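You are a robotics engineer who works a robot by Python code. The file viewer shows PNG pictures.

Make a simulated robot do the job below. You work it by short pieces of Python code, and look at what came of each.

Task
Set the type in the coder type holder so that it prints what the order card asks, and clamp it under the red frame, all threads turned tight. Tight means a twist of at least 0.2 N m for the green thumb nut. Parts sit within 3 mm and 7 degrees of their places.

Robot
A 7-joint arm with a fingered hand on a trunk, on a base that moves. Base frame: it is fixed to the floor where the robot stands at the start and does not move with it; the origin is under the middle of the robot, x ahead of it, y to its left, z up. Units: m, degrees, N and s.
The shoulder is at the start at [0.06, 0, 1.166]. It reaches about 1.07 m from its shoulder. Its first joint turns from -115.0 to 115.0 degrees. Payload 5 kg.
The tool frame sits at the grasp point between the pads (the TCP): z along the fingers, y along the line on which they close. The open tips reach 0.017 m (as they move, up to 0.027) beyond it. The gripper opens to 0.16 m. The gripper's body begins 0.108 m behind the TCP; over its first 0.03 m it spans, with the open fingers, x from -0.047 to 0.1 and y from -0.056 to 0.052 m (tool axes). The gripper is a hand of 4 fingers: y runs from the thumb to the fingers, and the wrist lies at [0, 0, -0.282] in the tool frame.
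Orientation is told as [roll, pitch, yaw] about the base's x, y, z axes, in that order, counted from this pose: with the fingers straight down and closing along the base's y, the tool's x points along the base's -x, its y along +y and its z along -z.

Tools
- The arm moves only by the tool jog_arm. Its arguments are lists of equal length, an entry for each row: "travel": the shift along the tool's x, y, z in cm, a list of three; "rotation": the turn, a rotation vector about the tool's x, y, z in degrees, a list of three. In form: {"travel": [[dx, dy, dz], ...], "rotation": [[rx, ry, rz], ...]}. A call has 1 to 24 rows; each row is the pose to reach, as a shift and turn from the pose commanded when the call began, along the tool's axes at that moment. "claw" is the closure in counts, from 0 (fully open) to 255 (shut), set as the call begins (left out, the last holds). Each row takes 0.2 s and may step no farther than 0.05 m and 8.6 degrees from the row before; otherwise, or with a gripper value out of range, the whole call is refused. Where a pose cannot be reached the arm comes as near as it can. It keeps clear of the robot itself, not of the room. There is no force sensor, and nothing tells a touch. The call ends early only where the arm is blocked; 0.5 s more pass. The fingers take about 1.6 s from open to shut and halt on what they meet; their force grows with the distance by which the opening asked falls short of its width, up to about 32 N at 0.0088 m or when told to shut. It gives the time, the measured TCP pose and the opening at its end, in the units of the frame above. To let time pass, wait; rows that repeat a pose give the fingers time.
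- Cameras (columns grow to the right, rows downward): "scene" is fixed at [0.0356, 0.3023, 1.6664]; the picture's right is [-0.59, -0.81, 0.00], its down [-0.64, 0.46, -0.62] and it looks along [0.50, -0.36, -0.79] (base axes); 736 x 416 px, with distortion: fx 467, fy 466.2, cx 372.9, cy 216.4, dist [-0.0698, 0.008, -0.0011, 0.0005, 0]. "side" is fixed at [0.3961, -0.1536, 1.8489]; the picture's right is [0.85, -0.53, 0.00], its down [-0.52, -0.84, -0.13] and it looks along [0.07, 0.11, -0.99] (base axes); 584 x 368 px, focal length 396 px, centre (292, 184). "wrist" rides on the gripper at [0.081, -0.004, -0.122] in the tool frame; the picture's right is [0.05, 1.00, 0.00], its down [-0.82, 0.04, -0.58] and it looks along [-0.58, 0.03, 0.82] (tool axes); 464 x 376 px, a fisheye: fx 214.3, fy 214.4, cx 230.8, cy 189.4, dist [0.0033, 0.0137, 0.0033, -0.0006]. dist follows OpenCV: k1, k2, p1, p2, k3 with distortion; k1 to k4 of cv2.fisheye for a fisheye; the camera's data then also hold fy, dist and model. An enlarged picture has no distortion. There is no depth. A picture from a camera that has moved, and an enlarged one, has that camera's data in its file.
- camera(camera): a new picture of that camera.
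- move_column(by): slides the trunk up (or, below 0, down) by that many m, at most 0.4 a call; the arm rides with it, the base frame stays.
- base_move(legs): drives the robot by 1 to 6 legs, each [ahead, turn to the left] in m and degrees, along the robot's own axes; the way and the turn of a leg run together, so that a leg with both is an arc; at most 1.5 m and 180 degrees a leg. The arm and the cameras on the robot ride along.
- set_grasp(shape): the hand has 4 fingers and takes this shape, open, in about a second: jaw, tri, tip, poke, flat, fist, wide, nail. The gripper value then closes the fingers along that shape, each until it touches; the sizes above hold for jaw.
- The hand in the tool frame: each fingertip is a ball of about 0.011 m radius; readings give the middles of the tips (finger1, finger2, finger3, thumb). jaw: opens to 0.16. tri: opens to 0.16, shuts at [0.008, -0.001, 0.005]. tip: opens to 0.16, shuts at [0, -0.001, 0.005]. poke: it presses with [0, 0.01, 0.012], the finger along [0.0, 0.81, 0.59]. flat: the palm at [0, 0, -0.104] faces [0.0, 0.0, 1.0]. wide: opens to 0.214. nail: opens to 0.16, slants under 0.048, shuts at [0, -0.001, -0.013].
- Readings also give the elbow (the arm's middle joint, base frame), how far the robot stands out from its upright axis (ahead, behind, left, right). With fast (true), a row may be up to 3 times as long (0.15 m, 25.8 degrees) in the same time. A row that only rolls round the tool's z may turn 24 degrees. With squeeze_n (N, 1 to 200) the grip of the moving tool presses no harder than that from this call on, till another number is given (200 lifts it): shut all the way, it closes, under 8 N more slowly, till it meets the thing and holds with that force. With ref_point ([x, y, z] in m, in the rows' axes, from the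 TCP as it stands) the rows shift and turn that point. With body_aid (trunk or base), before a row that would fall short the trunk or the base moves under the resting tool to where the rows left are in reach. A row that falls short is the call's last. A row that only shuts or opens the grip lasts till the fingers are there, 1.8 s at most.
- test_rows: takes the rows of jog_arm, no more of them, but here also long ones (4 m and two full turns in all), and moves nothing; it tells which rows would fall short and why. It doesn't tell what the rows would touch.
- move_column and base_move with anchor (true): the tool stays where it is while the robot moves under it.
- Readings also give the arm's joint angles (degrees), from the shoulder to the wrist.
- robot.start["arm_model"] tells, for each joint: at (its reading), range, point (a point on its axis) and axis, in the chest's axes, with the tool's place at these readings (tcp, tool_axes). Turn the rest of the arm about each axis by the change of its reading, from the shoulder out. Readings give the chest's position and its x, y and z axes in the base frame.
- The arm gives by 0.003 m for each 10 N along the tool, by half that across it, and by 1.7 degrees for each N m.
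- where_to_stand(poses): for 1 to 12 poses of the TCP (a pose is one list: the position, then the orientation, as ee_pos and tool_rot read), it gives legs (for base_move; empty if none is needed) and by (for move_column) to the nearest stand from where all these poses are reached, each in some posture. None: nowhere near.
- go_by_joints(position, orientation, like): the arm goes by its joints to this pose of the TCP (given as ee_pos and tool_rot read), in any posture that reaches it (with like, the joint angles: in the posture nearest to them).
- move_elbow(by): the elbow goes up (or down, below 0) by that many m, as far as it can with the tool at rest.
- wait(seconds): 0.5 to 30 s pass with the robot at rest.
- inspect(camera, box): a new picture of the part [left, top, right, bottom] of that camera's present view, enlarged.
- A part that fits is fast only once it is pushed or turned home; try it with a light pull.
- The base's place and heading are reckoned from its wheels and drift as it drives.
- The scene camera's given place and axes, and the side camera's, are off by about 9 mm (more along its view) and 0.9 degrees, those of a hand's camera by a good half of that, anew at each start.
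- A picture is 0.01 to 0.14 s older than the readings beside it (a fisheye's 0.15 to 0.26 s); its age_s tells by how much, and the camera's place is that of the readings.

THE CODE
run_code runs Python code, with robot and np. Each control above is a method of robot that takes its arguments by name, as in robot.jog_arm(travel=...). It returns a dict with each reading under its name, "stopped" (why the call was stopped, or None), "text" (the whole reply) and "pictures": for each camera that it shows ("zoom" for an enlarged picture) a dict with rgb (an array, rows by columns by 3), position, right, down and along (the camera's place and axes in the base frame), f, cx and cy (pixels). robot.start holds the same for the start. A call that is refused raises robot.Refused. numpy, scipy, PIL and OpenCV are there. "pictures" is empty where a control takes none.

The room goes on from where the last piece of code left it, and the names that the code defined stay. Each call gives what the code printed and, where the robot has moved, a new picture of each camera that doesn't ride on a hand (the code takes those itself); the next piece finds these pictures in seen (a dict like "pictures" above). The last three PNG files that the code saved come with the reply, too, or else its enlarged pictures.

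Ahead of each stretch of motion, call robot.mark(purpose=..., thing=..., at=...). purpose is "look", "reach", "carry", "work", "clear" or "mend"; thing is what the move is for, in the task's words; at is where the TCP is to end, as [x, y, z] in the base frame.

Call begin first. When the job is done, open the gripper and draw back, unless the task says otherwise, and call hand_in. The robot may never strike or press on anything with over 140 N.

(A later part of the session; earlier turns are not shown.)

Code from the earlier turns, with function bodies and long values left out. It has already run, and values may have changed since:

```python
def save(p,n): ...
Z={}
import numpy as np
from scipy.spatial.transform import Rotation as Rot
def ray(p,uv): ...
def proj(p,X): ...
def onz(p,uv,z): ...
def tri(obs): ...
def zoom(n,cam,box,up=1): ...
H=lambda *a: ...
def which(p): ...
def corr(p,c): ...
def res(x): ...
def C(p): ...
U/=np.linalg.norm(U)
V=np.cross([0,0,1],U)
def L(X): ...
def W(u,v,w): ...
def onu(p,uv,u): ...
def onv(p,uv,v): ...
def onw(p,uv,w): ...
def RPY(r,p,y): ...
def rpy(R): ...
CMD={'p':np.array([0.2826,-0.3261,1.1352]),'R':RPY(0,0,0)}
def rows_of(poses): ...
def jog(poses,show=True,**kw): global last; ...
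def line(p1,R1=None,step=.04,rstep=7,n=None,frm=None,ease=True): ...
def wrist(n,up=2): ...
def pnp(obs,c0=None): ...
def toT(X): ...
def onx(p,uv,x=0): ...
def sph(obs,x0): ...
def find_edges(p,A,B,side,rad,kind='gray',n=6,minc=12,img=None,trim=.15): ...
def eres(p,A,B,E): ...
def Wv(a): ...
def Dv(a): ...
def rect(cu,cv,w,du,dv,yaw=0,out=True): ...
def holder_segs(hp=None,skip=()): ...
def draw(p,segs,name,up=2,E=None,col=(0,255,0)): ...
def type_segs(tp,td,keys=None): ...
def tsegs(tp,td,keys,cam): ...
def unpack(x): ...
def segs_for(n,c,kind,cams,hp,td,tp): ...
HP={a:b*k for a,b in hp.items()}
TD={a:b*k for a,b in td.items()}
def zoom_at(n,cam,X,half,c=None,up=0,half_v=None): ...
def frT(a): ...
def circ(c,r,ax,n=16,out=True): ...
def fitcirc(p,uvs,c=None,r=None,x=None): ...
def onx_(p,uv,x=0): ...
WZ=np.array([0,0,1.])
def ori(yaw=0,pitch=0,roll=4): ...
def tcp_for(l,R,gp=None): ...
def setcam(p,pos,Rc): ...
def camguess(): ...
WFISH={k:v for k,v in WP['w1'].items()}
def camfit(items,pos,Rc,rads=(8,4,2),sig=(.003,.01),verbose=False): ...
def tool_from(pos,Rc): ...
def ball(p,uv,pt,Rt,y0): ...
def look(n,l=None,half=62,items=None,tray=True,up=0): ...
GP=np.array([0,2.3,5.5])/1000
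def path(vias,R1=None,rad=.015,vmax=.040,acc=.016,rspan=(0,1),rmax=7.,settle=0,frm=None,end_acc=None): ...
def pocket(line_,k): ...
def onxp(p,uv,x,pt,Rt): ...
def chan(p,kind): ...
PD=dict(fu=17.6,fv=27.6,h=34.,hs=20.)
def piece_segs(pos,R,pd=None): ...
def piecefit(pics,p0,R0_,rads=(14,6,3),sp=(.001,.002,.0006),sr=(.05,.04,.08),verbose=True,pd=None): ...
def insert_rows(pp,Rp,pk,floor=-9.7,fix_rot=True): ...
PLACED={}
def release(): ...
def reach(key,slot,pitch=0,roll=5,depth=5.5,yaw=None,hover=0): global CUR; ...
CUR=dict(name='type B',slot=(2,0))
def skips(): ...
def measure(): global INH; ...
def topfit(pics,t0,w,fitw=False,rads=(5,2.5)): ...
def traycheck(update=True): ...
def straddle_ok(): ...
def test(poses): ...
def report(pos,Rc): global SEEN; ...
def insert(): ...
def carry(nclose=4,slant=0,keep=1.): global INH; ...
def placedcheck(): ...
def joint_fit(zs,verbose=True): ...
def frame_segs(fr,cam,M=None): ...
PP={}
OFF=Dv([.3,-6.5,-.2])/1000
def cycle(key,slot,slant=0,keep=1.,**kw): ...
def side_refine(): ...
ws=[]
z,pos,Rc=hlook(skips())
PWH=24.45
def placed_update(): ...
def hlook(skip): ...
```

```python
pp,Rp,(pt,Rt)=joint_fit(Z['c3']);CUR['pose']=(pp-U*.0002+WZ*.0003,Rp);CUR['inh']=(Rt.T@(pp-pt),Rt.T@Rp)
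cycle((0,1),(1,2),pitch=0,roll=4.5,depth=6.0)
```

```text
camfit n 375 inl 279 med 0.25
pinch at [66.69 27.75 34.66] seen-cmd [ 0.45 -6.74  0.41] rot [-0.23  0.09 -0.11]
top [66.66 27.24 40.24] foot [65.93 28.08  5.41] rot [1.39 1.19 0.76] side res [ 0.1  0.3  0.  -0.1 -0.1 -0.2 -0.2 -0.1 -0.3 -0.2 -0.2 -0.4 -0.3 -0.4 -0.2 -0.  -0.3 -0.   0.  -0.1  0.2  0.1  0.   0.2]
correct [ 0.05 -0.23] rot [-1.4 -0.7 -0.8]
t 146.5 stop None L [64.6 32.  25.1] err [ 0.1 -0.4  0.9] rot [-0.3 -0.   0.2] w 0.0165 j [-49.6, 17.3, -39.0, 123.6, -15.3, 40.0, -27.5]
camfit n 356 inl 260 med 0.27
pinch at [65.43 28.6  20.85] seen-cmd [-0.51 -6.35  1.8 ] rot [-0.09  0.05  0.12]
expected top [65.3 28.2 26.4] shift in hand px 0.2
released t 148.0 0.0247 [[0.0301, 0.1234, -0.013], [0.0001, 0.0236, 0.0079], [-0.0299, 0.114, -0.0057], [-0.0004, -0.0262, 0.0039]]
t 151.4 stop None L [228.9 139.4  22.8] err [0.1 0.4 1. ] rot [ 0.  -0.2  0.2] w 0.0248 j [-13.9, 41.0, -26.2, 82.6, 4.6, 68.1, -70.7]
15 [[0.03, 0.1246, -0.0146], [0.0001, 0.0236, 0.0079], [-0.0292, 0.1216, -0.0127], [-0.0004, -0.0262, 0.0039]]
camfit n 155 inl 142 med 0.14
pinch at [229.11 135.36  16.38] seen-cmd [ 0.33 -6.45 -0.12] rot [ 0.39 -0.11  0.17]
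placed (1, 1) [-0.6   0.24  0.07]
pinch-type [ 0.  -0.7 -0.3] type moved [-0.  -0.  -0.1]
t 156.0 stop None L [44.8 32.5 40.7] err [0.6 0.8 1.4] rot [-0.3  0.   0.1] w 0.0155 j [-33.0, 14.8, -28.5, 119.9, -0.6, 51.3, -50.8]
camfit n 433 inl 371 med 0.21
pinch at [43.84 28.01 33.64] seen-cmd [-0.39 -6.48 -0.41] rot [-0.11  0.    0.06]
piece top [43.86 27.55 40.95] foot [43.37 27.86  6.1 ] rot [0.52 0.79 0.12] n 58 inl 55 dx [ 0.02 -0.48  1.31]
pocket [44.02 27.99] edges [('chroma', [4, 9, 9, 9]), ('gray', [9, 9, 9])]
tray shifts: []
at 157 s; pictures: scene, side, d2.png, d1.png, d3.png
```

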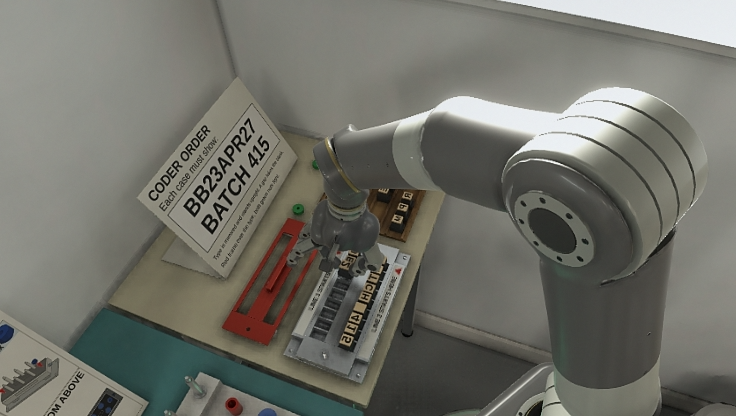

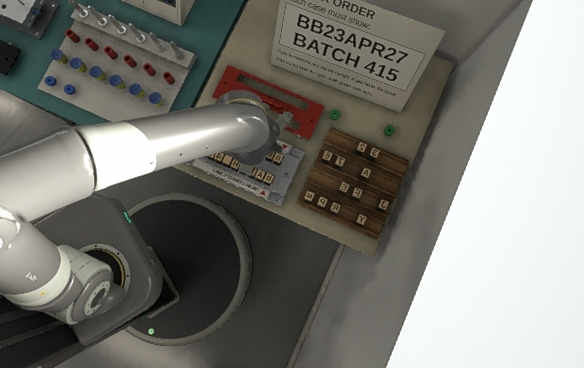

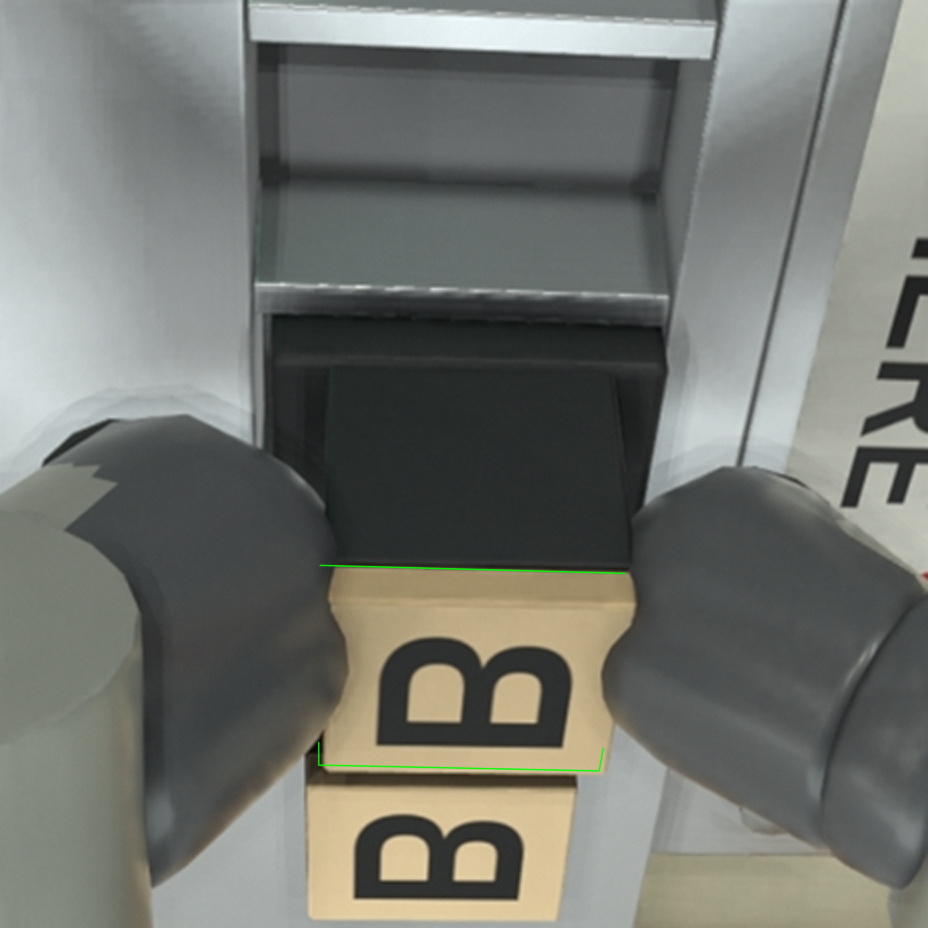

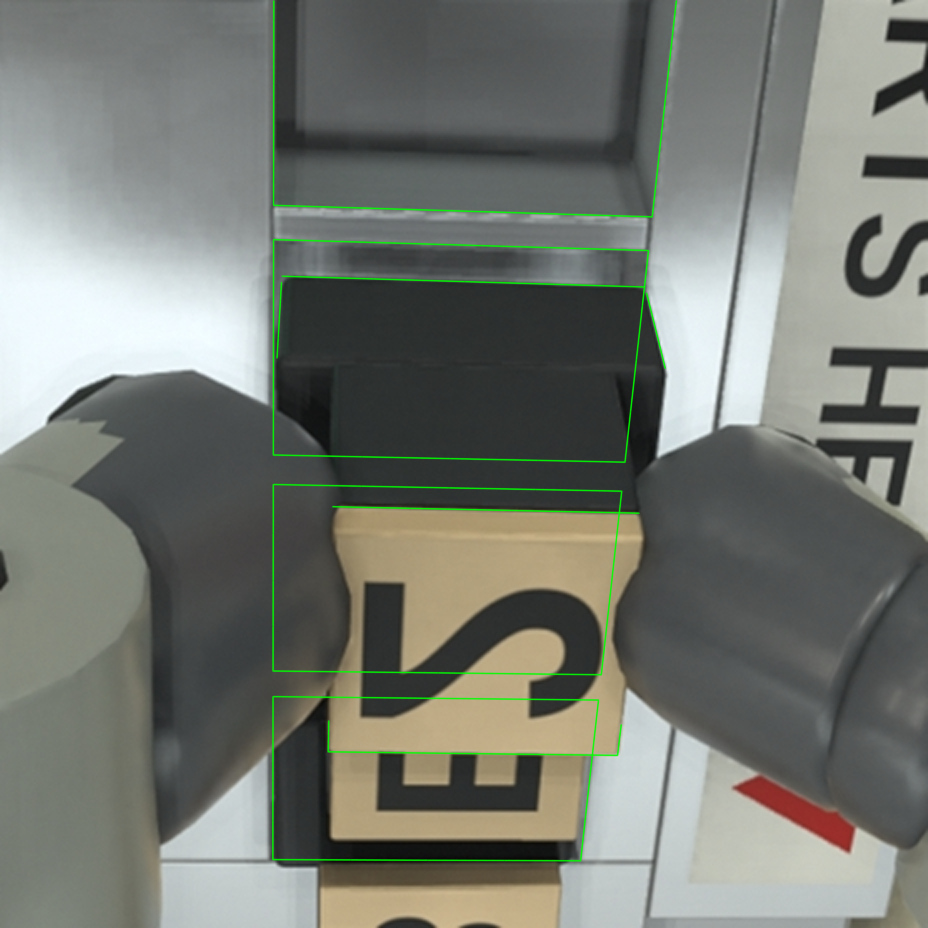

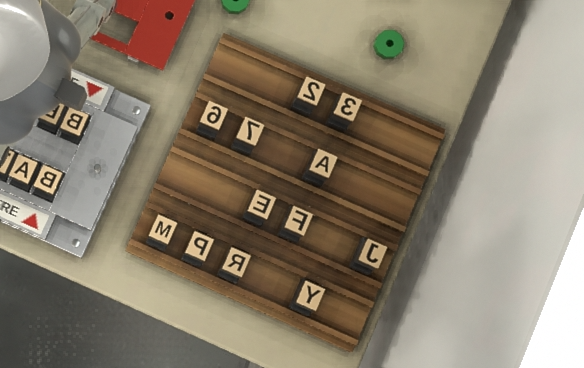

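```python
cycle((0,3),(1,3),pitch=0,roll=4.5,depth=6.0)
```

```text
correct [0.4  0.14] rot [0. 0. 0.]
t 158.0 stop None L [44.1 31.1 25.4] err [-0.6 -0.8  1.7] rot [-0.3  0.   0.1] w 0.0148 j [-32.2, 16.3, -27.8, 120.6, 1.4, 48.9, -51.3]
camfit n 426 inl 376 med 0.2
pinch at [44.37 27.85 19.15] seen-cmd [-0.26 -6.79  0.7 ] rot [-0.15 -0.01  0.02]
expected top [44.4 27.4 26.5] shift in hand px 0.4
released t 159.5 0.0244 [[0.0303, 0.1234, -0.0133], [-0.0004, 0.0244, 0.007], [-0.0302, 0.1218, -0.0137], [0.0001, -0.0249, 0.0039]]
t 163.1 stop None L [296.7 139.1  22.3] err [-0.1  0.1  0.5] rot [-0.3  0.   0.1] w 0.0246 j [-6.8, 47.6, -25.8, 70.6, 3.2, 75.2, -76.3]
16 [[0.0301, 0.1241, -0.0152], [-0.0004, 0.0244, 0.007], [-0.0298, 0.126, -0.0156], [0.0001, -0.0249, 0.0039]]
camfit n 117 inl 116 med 0.14
pinch at [296.93 135.28  17.42] seen-cmd [ 0.16 -6.47  0.91] rot [ 0.04 -0.22  0.09]
placed (1, 2) [-0.55 -0.11  0.22]
pinch-type [-0.1 -0.7  0.7] type moved [-0.   0.1  0.3]
t 167.9 stop None L [21.1 32.2 39. ] err [-1.1  0.4 -0.3] rot [-0.3  0.   0.1] w 0.0146 j [-34.7, 13.3, -27.2, 121.7, -1.8, 50.4, -46.8]
camfit n 465 inl 407 med 0.18
pinch at [22.17 27.07 33.32] seen-cmd [-0.04 -7.43 -0.73] rot [-0.12 -0.03  0.1 ]
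piece top [22.24 27.13 40.68] foot [21.86 27.02  5.84] rot [-0.17  0.63  0.11] n 58 inl 57 dx [0.08 0.04 1.37]
pocket [22.01 27.99] edges [('chroma', [5, 9, 9, 9]), ('gray', [9, 9, 8])]
tray shifts: []
at 168 s; pictures: scene, side, d2.png, d1.png, d3.png
```

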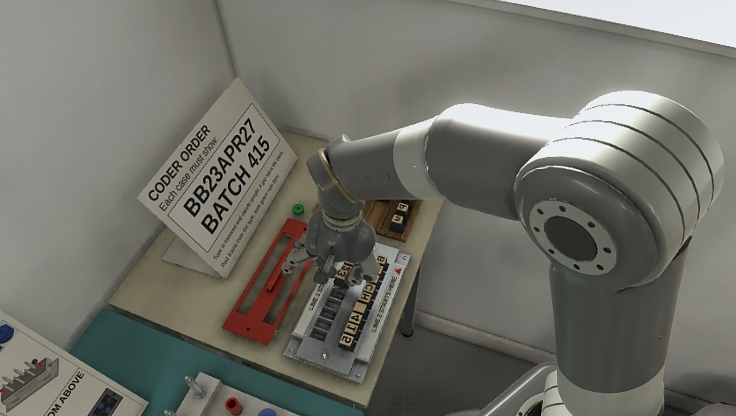

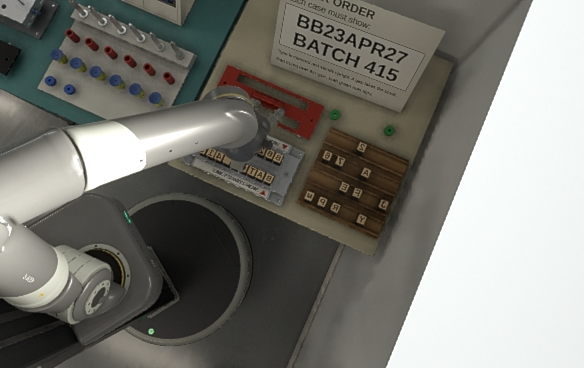

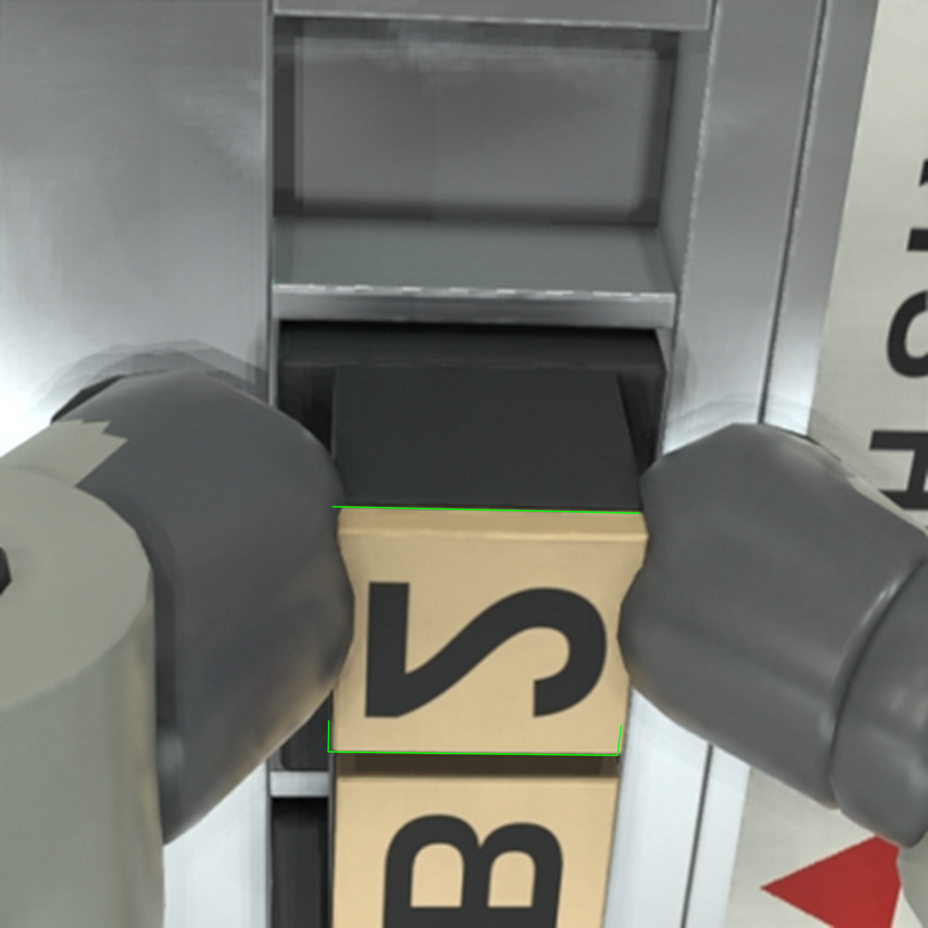

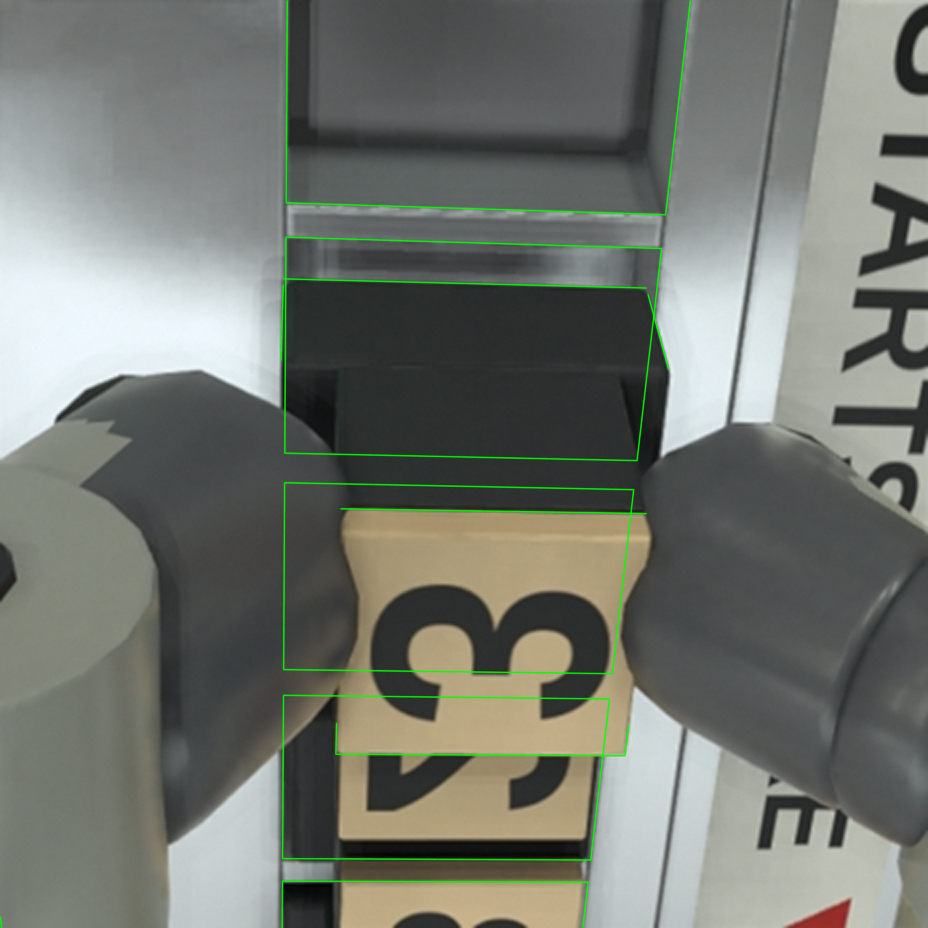

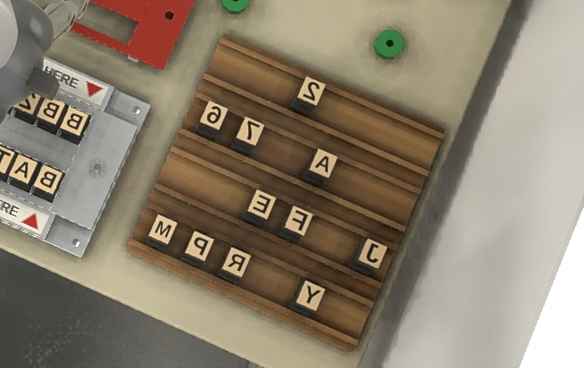

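```python
cycle((1,3),(1,4),pitch=0,roll=4.5,depth=6.0)
```

```text
correct [-0.09  0.41] rot [0. 0. 0.]
t 169.9 stop None L [22.4 32.4 25.8] err [0.3 0.2 1.8] rot [-0.3  0.   0.1] w 0.0146 j [-36.3, 15.2, -29.1, 122.2, 1.2, 48.3, -48.3]
camfit n 456 inl 389 med 0.2
pinch at [21.42 28.44 20.46] seen-cmd [-0.7  -6.47  1.74] rot [ 0.01 -0.05  0.08]
expected top [21.5 28.5 27.8] shift in hand px 0.1
released t 171.4 0.027 [[0.0295, 0.1243, -0.0133], [-0.0002, 0.0238, 0.0058], [-0.0307, 0.1207, -0.0114], [0.0004, -0.0251, 0.0038]]
t 175.1 stop None L [297.   84.2  21.8] err [ 0.2 -0.9  0. ] rot [-0.3  0.   0.1] w 0.027 j [-6.1, 41.8, -26.8, 81.3, 4.8, 69.9, -79.3]
17 [[0.0299, 0.1218, -0.0127], [-0.0002, 0.0238, 0.0058], [-0.03, 0.1254, -0.0156], [0.0004, -0.0251, 0.0038]]
camfit n 132 inl 121 med 0.12
pinch at [296.76  81.33  17.87] seen-cmd [-0.03 -6.48  1.36] rot [ 0.2  -0.1   0.14]
placed (1, 3) [-0.69  0.66 -0.02]
pinch-type [-0.3 -0.7  1.2] type moved [-0.   0.1  0.3]
t 180.0 stop None L [-0.5 31.1 39.8] err [-0.7 -0.7  0.5] rot [-0.3 -0.1  0.2] w 0.0177 j [-39.8, 12.3, -29.5, 123.0, -1.9, 49.9, -43.9]
camfit n 486 inl 407 med 0.22
pinch at [ 0.25 28.1  33.69] seen-cmd [ 0.05 -6.4  -0.36] rot [-0.09 -0.06  0.12]
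piece top [ 0.64 29.29 40.74] foot [ 0.14 29.21  5.89] rot [-0.12  0.82 -0.03] n 47 inl 47 dx [0.4  1.18 1.04]
pocket [ 0.   27.99] edges [('chroma', [4, 9, 0, 9]), ('gray', [9, 7, 9])]
tray shifts: []
at 181 s; pictures: scene, side, d2.png, d1.png, d3.png
```

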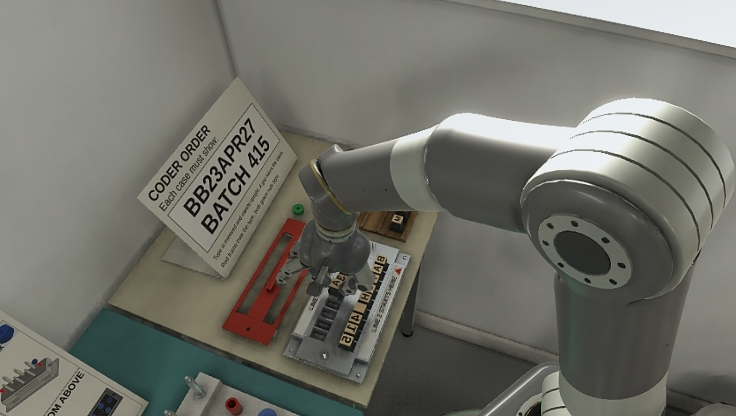

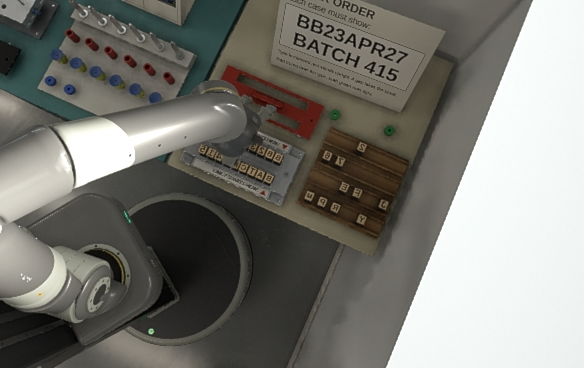

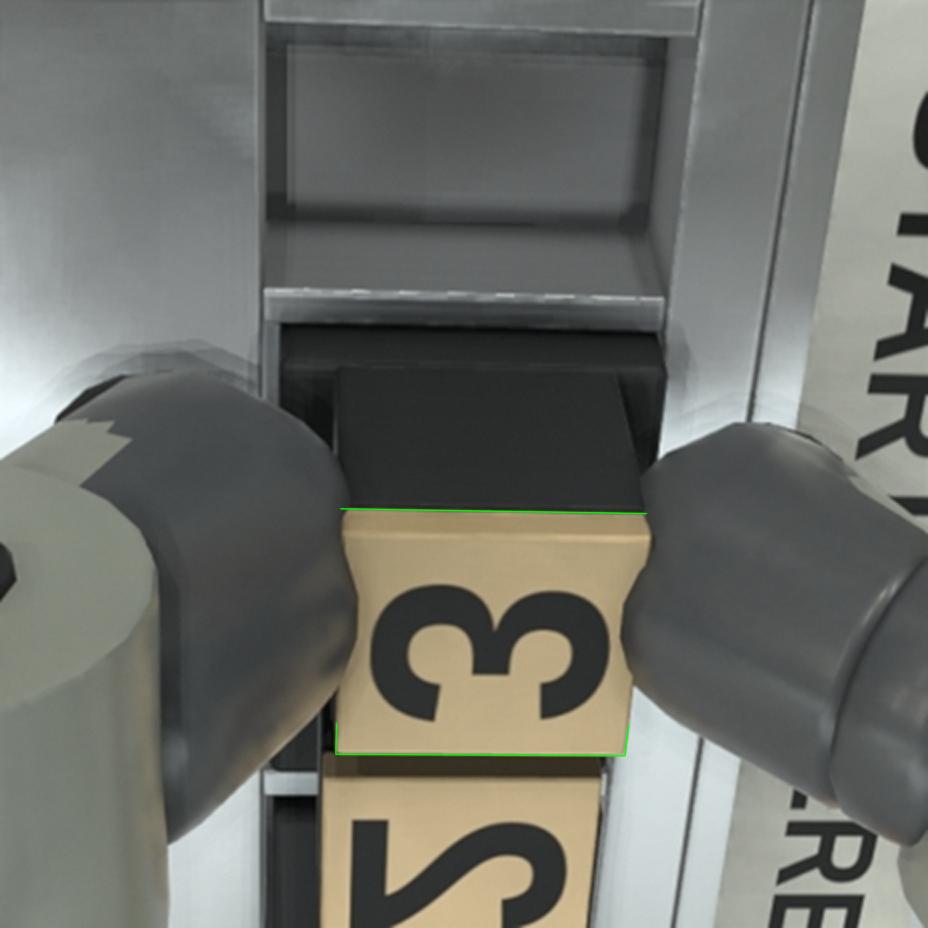

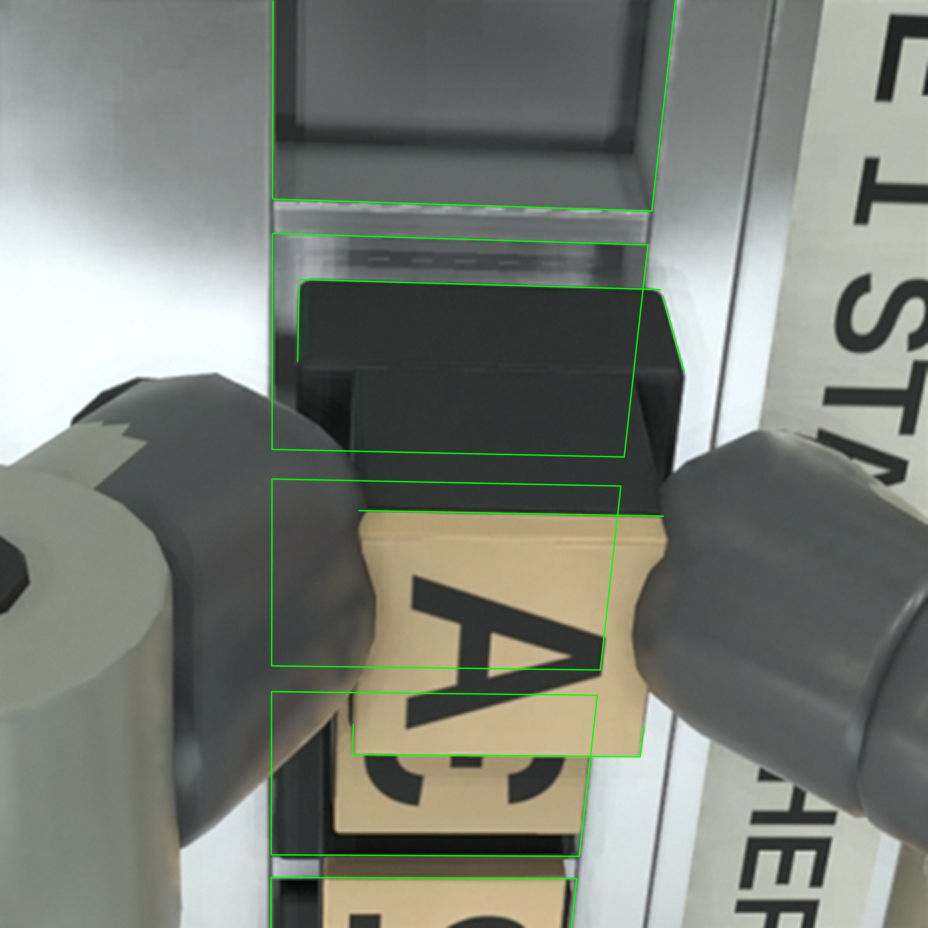

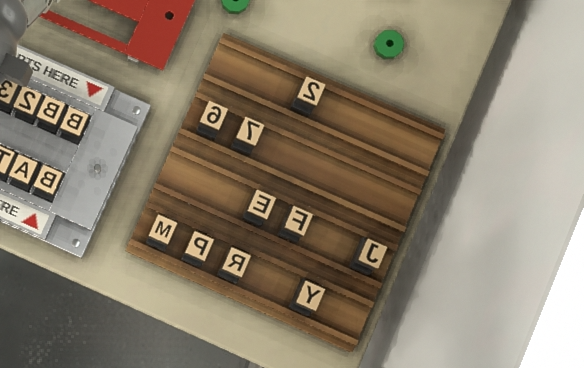

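```python
def insert():
    pp,Rp=CUR['pose'];foot=pp-Rp[:,2]*PD['h']/1000+U*(.0001+.5*(-.00035-SEEN@U))-WZ*.0005+V*.6*((OFF-SEEN)@V)
    Rp=Rot.from_rotvec(-V*.5,degrees=True).as_matrix()@Rp;pp=foot+Rp[:,2]*PD['h']/1000
    r=jog(insert_rows(pp,Rp,pocket(*CUR['slot']),floor=-10.2))
    z,pos,Rc=hlook(skips());pt,Rt=tool_from(pos,Rc);c1=setcam(z,pos,Rc);e0=pt+Rt@CUR['inh'][0];R0_=Rt@CUR['inh'][1]
    sg=piece_segs(e0,R0_);E=find_edges(c1,*sg['chroma'],14,'chroma',n=9,img=z,minc=10,trim=.1);E=E[E[:,0]==1]
    sh=np.median(eres(c1,*sg['chroma'][:2],E)) if len(E)>4 else 99
    print('expected top',L(e0).round(1),'shift in hand px',round(float(sh),1))
    draw(c1,[sg['chroma'][:2]],'d2')
    return abs(sh)<5 and L(e0)[2]<29.5
cycle((3,1),(1,5),pitch=0,roll=6.5,depth=5.6)
```

```text
correct [-0.04 -1.16] rot [0. 0. 0.]
t 182.0 stop None L [-0.2 31.  25. ] err [-0.4  0.4  1.3] rot [-0.3  0.   0.1] w 0.0177 j [-39.0, 13.9, -28.8, 123.8, 0.3, 47.4, -44.4]
camfit n 474 inl 408 med 0.19
pinch at [-0.21 26.97 19.56] seen-cmd [-0.37 -6.36  1.1 ] rot [ 0.01 -0.06  0.11]
expected top [ 0.2 28.2 26.6] shift in hand px 0.0
released t 183.3 0.0265 [[0.0295, 0.1178, -0.0086], [0.0007, 0.0236, 0.0055], [-0.0312, 0.1203, -0.0108], [-0.0006, -0.0245, 0.0033]]
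t 186.8 stop None L [229.  -23.5  24.2] err [ 0.2 -0.4  2.1] rot [-0.2 -0.1  0.3] w 0.0266 j [-10.6, 25.3, -31.4, 109.5, 10.0, 55.0, -83.0]
16 [[0.0298, 0.124, -0.0145], [0.0001, 0.024, 0.0057], [-0.0304, 0.1239, -0.0154], [-0.0006, -0.0245, 0.0033]]
camfit n 203 inl 189 med 0.15
pinch at [229.56 -26.92  18.71] seen-cmd [ 0.76 -6.81  1.81] rot [ 0.19 -0.04  0.26]
placed (1, 4) [-0.57 -0.01 -0.03]
pinch-type [ 0.5 -1.   2. ] type moved [-0.  -0.3  0. ]
t 191.6 stop None L [-21.9  31.3  39.7] err [-0.1 -0.3  0.1] rot [-0.3  0.1  0.2] w 0.0173 j [-40.5, 9.9, -27.2, 125.7, -1.7, 46.6, -39.9]
camfit n 411 inl 378 med 0.19
pinch at [-22.35  28.33  34.31] seen-cmd [-0.54 -6.17 -0.14] rot [-0.15  0.    0.2 ]
piece top [-22.38  28.78  40.44] foot [-22.88  29.18   5.59] rot [ 0.67  0.81 -0.14] n 50 inl 50 dx [-0.03  0.44  0.53]
pocket [-22.01  27.99] edges [('chroma', [5, 9, 0, 9]), ('gray', [9, 9, 9])]
tray shifts: []
at 192 s; pictures: scene, side, d2.png, d1.png, d3.png
```

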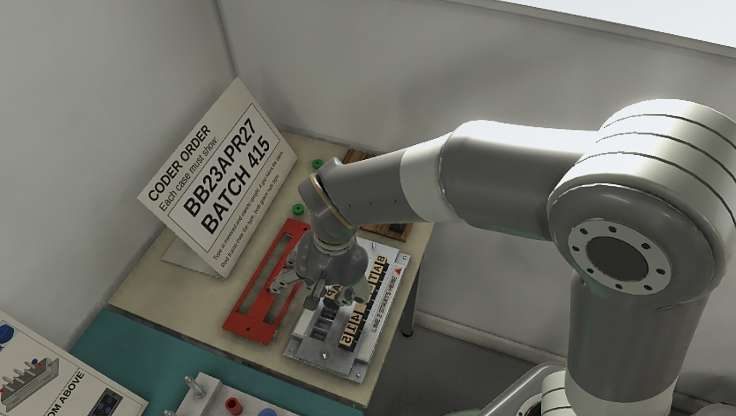

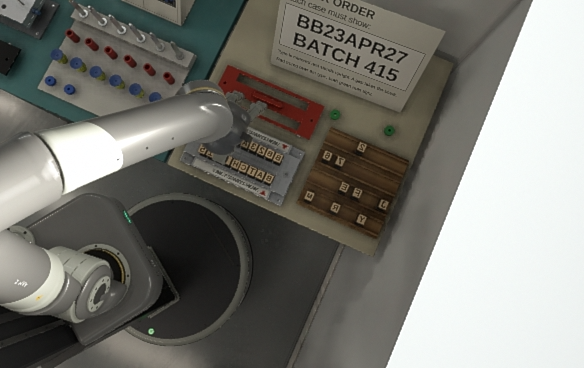

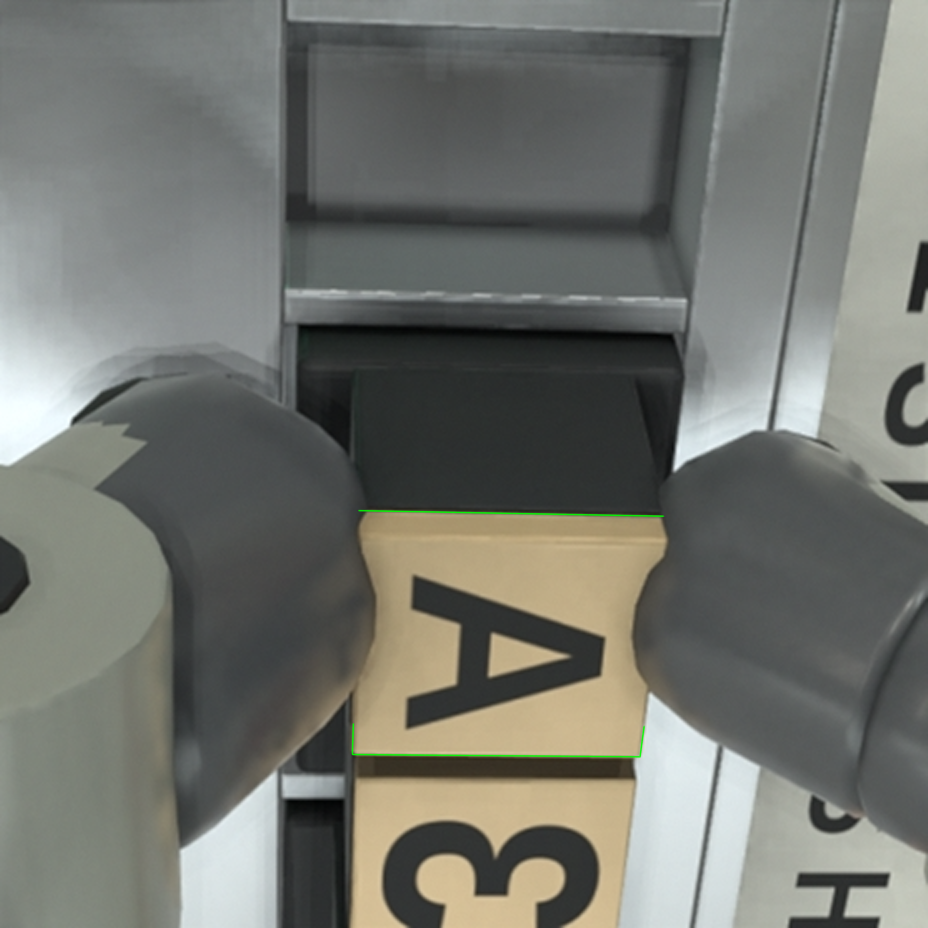

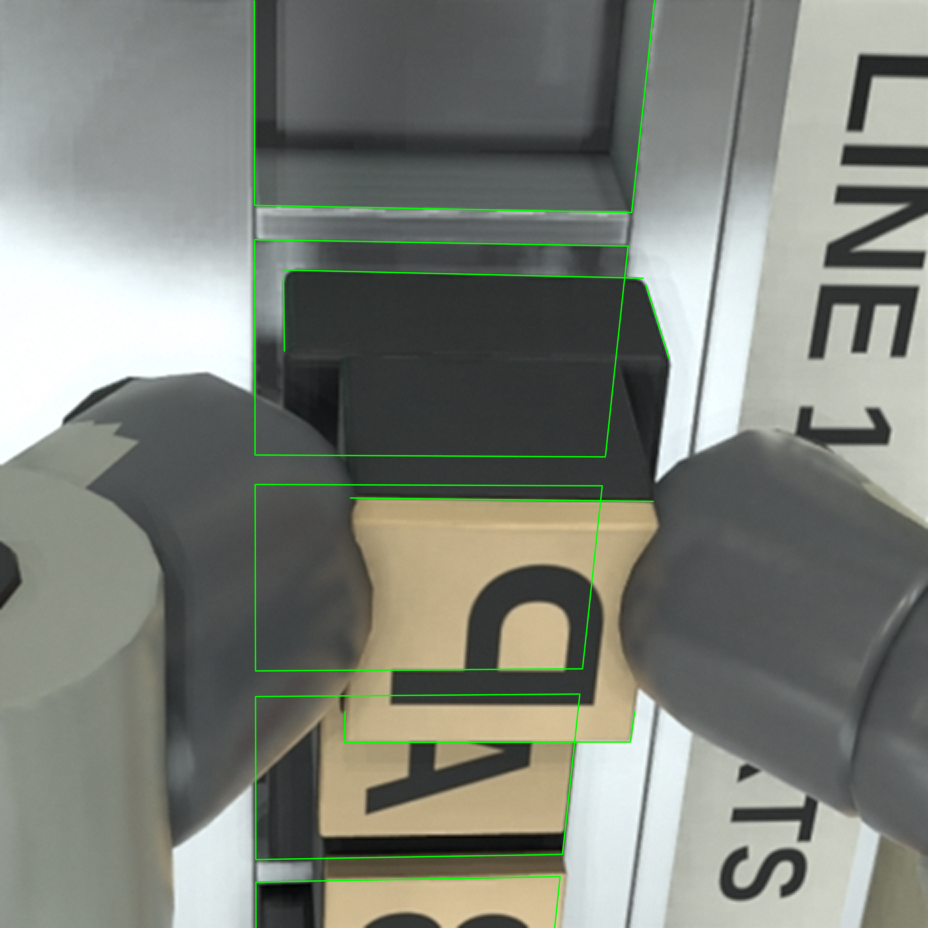

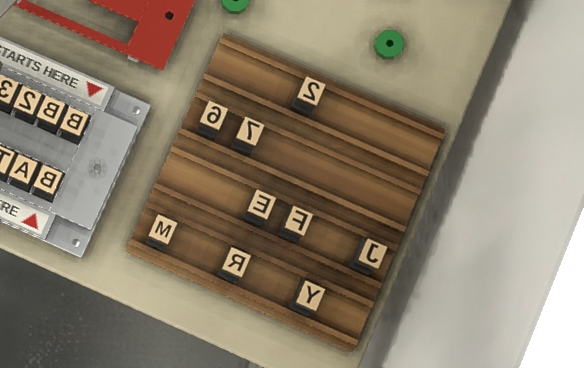

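```python
cycle((3,2),(1,6),pitch=0,roll=6.5,depth=5.6)
```

```text
correct [ 0.67 -0.99] rot [0. 0. 0.]
t 193.7 stop None L [-21.6  31.   26.2] err [-0.4  0.4  1.9] rot [-0.2  0.1  0.2] w 0.0173 j [-39.7, 11.5, -26.6, 126.7, 0.6, 44.0, -40.7]
camfit n 437 inl 382 med 0.17
pinch at [-21.51  26.56  19.93] seen-cmd [-0.37 -6.94  0.77] rot [0.05 0.08 0.17]
expected top [-21.5  27.   26.1] shift in hand px -0.2
released t 195.0 0.0255 [[0.0301, 0.1178, -0.0085], [0.0005, 0.0228, 0.0068], [-0.0296, 0.1148, -0.0072], [0.0001, -0.0246, 0.0038]]
t 198.7 stop None L [262.8 -21.7  23.3] err [0.  1.4 1.2] rot [-0.2  0.  -0.1] w 0.0243 j [-6.4, 28.4, -30.2, 104.4, 9.8, 57.7, -85.6]
17 [[0.0306, 0.1246, -0.016], [0.0005, 0.0228, 0.0068], [-0.0304, 0.1246, -0.0153], [0.0, -0.0258, 0.0042]]
camfit n 112 inl 106 med 0.16
pinch at [262.99 -27.13  18.61] seen-cmd [ 0.21 -6.99  1.71] rot [ 0.28 -0.09 -0.1 ]
placed (1, 5) [ 0.31 -0.31  0.04]
pinch-type [-0.1 -1.2  1.9] type moved [-0.   0.   0.5]
t 203.7 stop None L [-43.7  31.5  40.9] err [ 0.1 -0.1  1.3] rot [-0.4  0.   0.1] w 0.0163 j [-39.5, 8.8, -22.7, 126.8, -3.8, 45.9, -34.7]
camfit n 364 inl 323 med 0.19
pinch at [-44.18  28.29  34.04] seen-cmd [-0.35 -6.2  -0.41] rot [-0.23 -0.1   0.18]
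piece top [-44.01  28.69  40.54] foot [-44.45  28.31   5.69] rot [-0.62  0.71  0.22] n 50 inl 47 dx [0.17 0.38 0.9 ]
pocket [-44.02  27.99] edges [('chroma', [4, 9, 1, 9]), ('gray', [9, 9, 9])]
tray shifts: []
at 204 s; pictures: scene, side, d2.png, d1.png, d3.png
```

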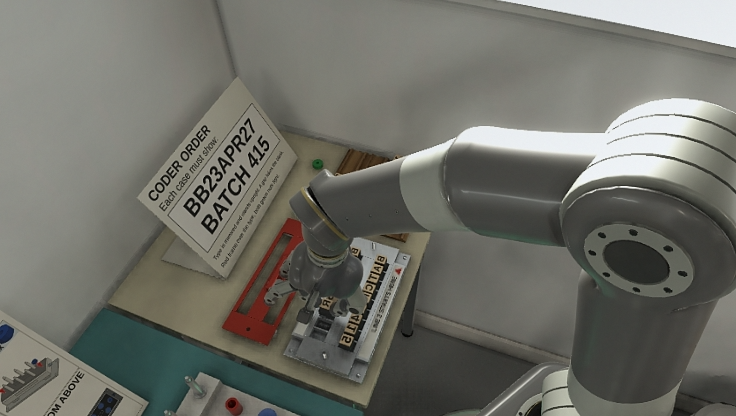

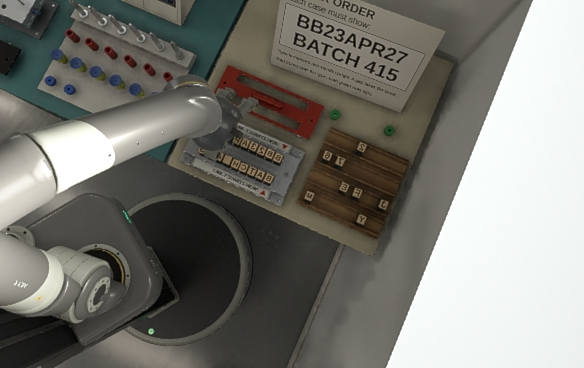

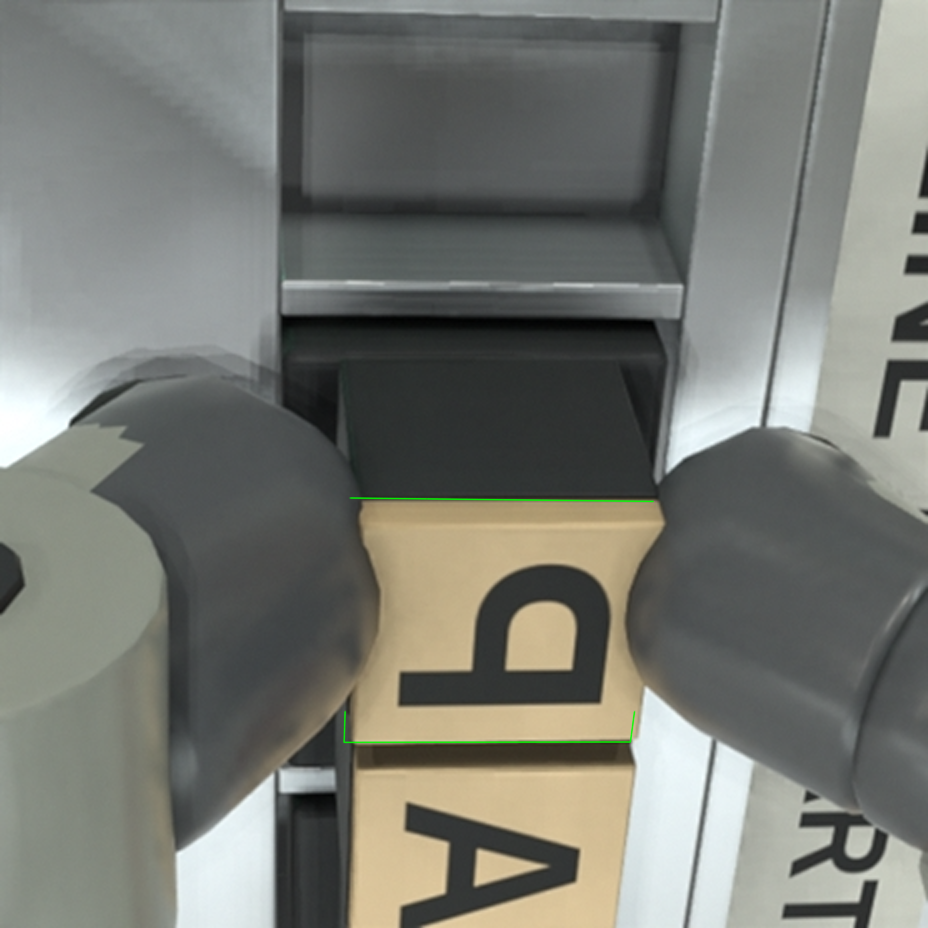

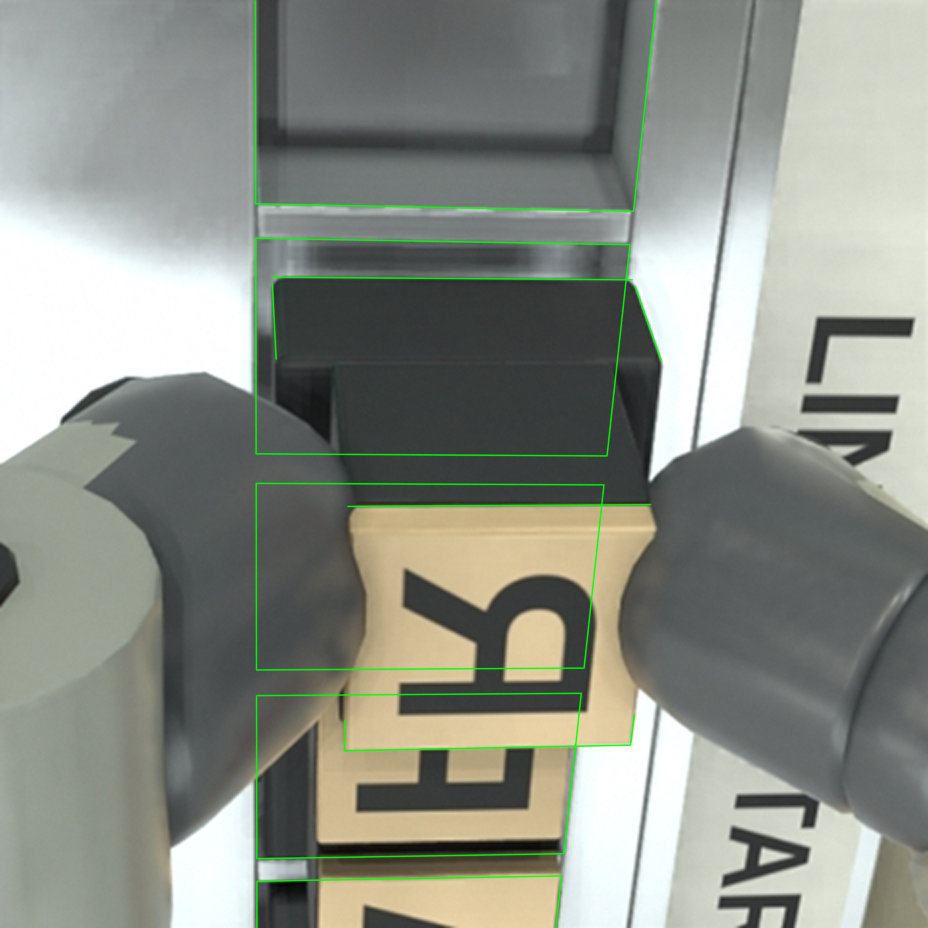

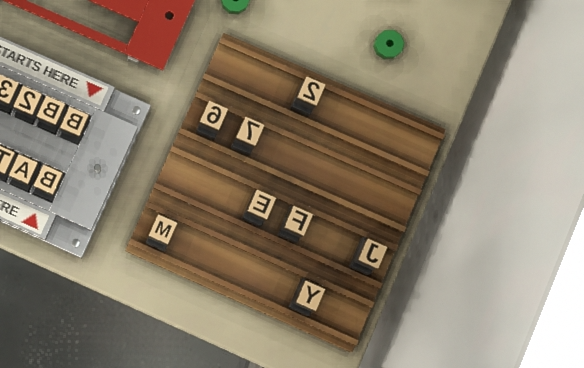

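```python
cycle((0,2),(1,7),pitch=0,roll=4.5,depth=6.0)
```

```text
correct [ 0.32 -0.14] rot [0. 0. 0.]
t 205.8 stop None L [-43.8  31.6  25.6] err [-0.3  0.1  1.4] rot [-0.1  0.   0.2] w 0.0163 j [-38.9, 10.5, -22.2, 127.6, -1.6, 43.1, -35.2]
camfit n 377 inl 340 med 0.18
pinch at [-44.27  28.26  18.84] seen-cmd [-0.77 -6.1  -0.22] rot [-0.11 -0.1   0.24]
expected top [-44.1  28.6  25.3] shift in hand px -0.0
released t 207.3 0.0253 [[0.0296, 0.1197, -0.0105], [0.0002, 0.0248, 0.0066], [-0.0302, 0.1211, -0.013], [-0.0003, -0.0262, 0.0039]]
t 211.1 stop None L [262.  138.4  22.9] err [-0.8 -0.6  1.1] rot [-0.2  0.1 -0.1] w 0.0254 j [-9.8, 44.0, -25.2, 76.7, 3.3, 71.7, -73.1]
17 [[0.0301, 0.123, -0.0137], [0.0002, 0.0248, 0.0066], [-0.0295, 0.1253, -0.0147], [-0.0003, -0.0262, 0.0039]]
camfit n 87 inl 82 med 0.14
pinch at [263.01 135.52  17.35] seen-cmd [ 0.22 -6.27  0.85] rot [ 0.06 -0.1  -0.1 ]
placed (1, 6) [-0.17  0.43  0.36]
pinch-type [-0.1 -0.5  0.6] type moved [0.  0.1 0.5]
t 216.1 stop None L [-66.8  30.8  41.1] err [-1.  -1.   1.8] rot [-0.3  0.1  0. ] w 0.0149 j [-43.7, 9.2, -23.7, 126.1, -5.5, 48.4, -31.1]
camfit n 313 inl 270 med 0.19
pinch at [-66.32  27.98  34.28] seen-cmd [-0.48 -6.51  0.23] rot [ 0.05 -0.01  0.02]
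piece top [-66.05  27.91  40.96] foot [-66.39  28.79   6.12] rot [1.46 0.54 0.77] n 46 inl 43 dx [ 0.26 -0.07  0.67]
pocket [-66.03  27.99] edges [('chroma', [3, 9, 9]), ('gray', [9, 7, 9])]
tray shifts: []
at 217 s; pictures: scene, side, d2.png, d1.png, d3.png
```

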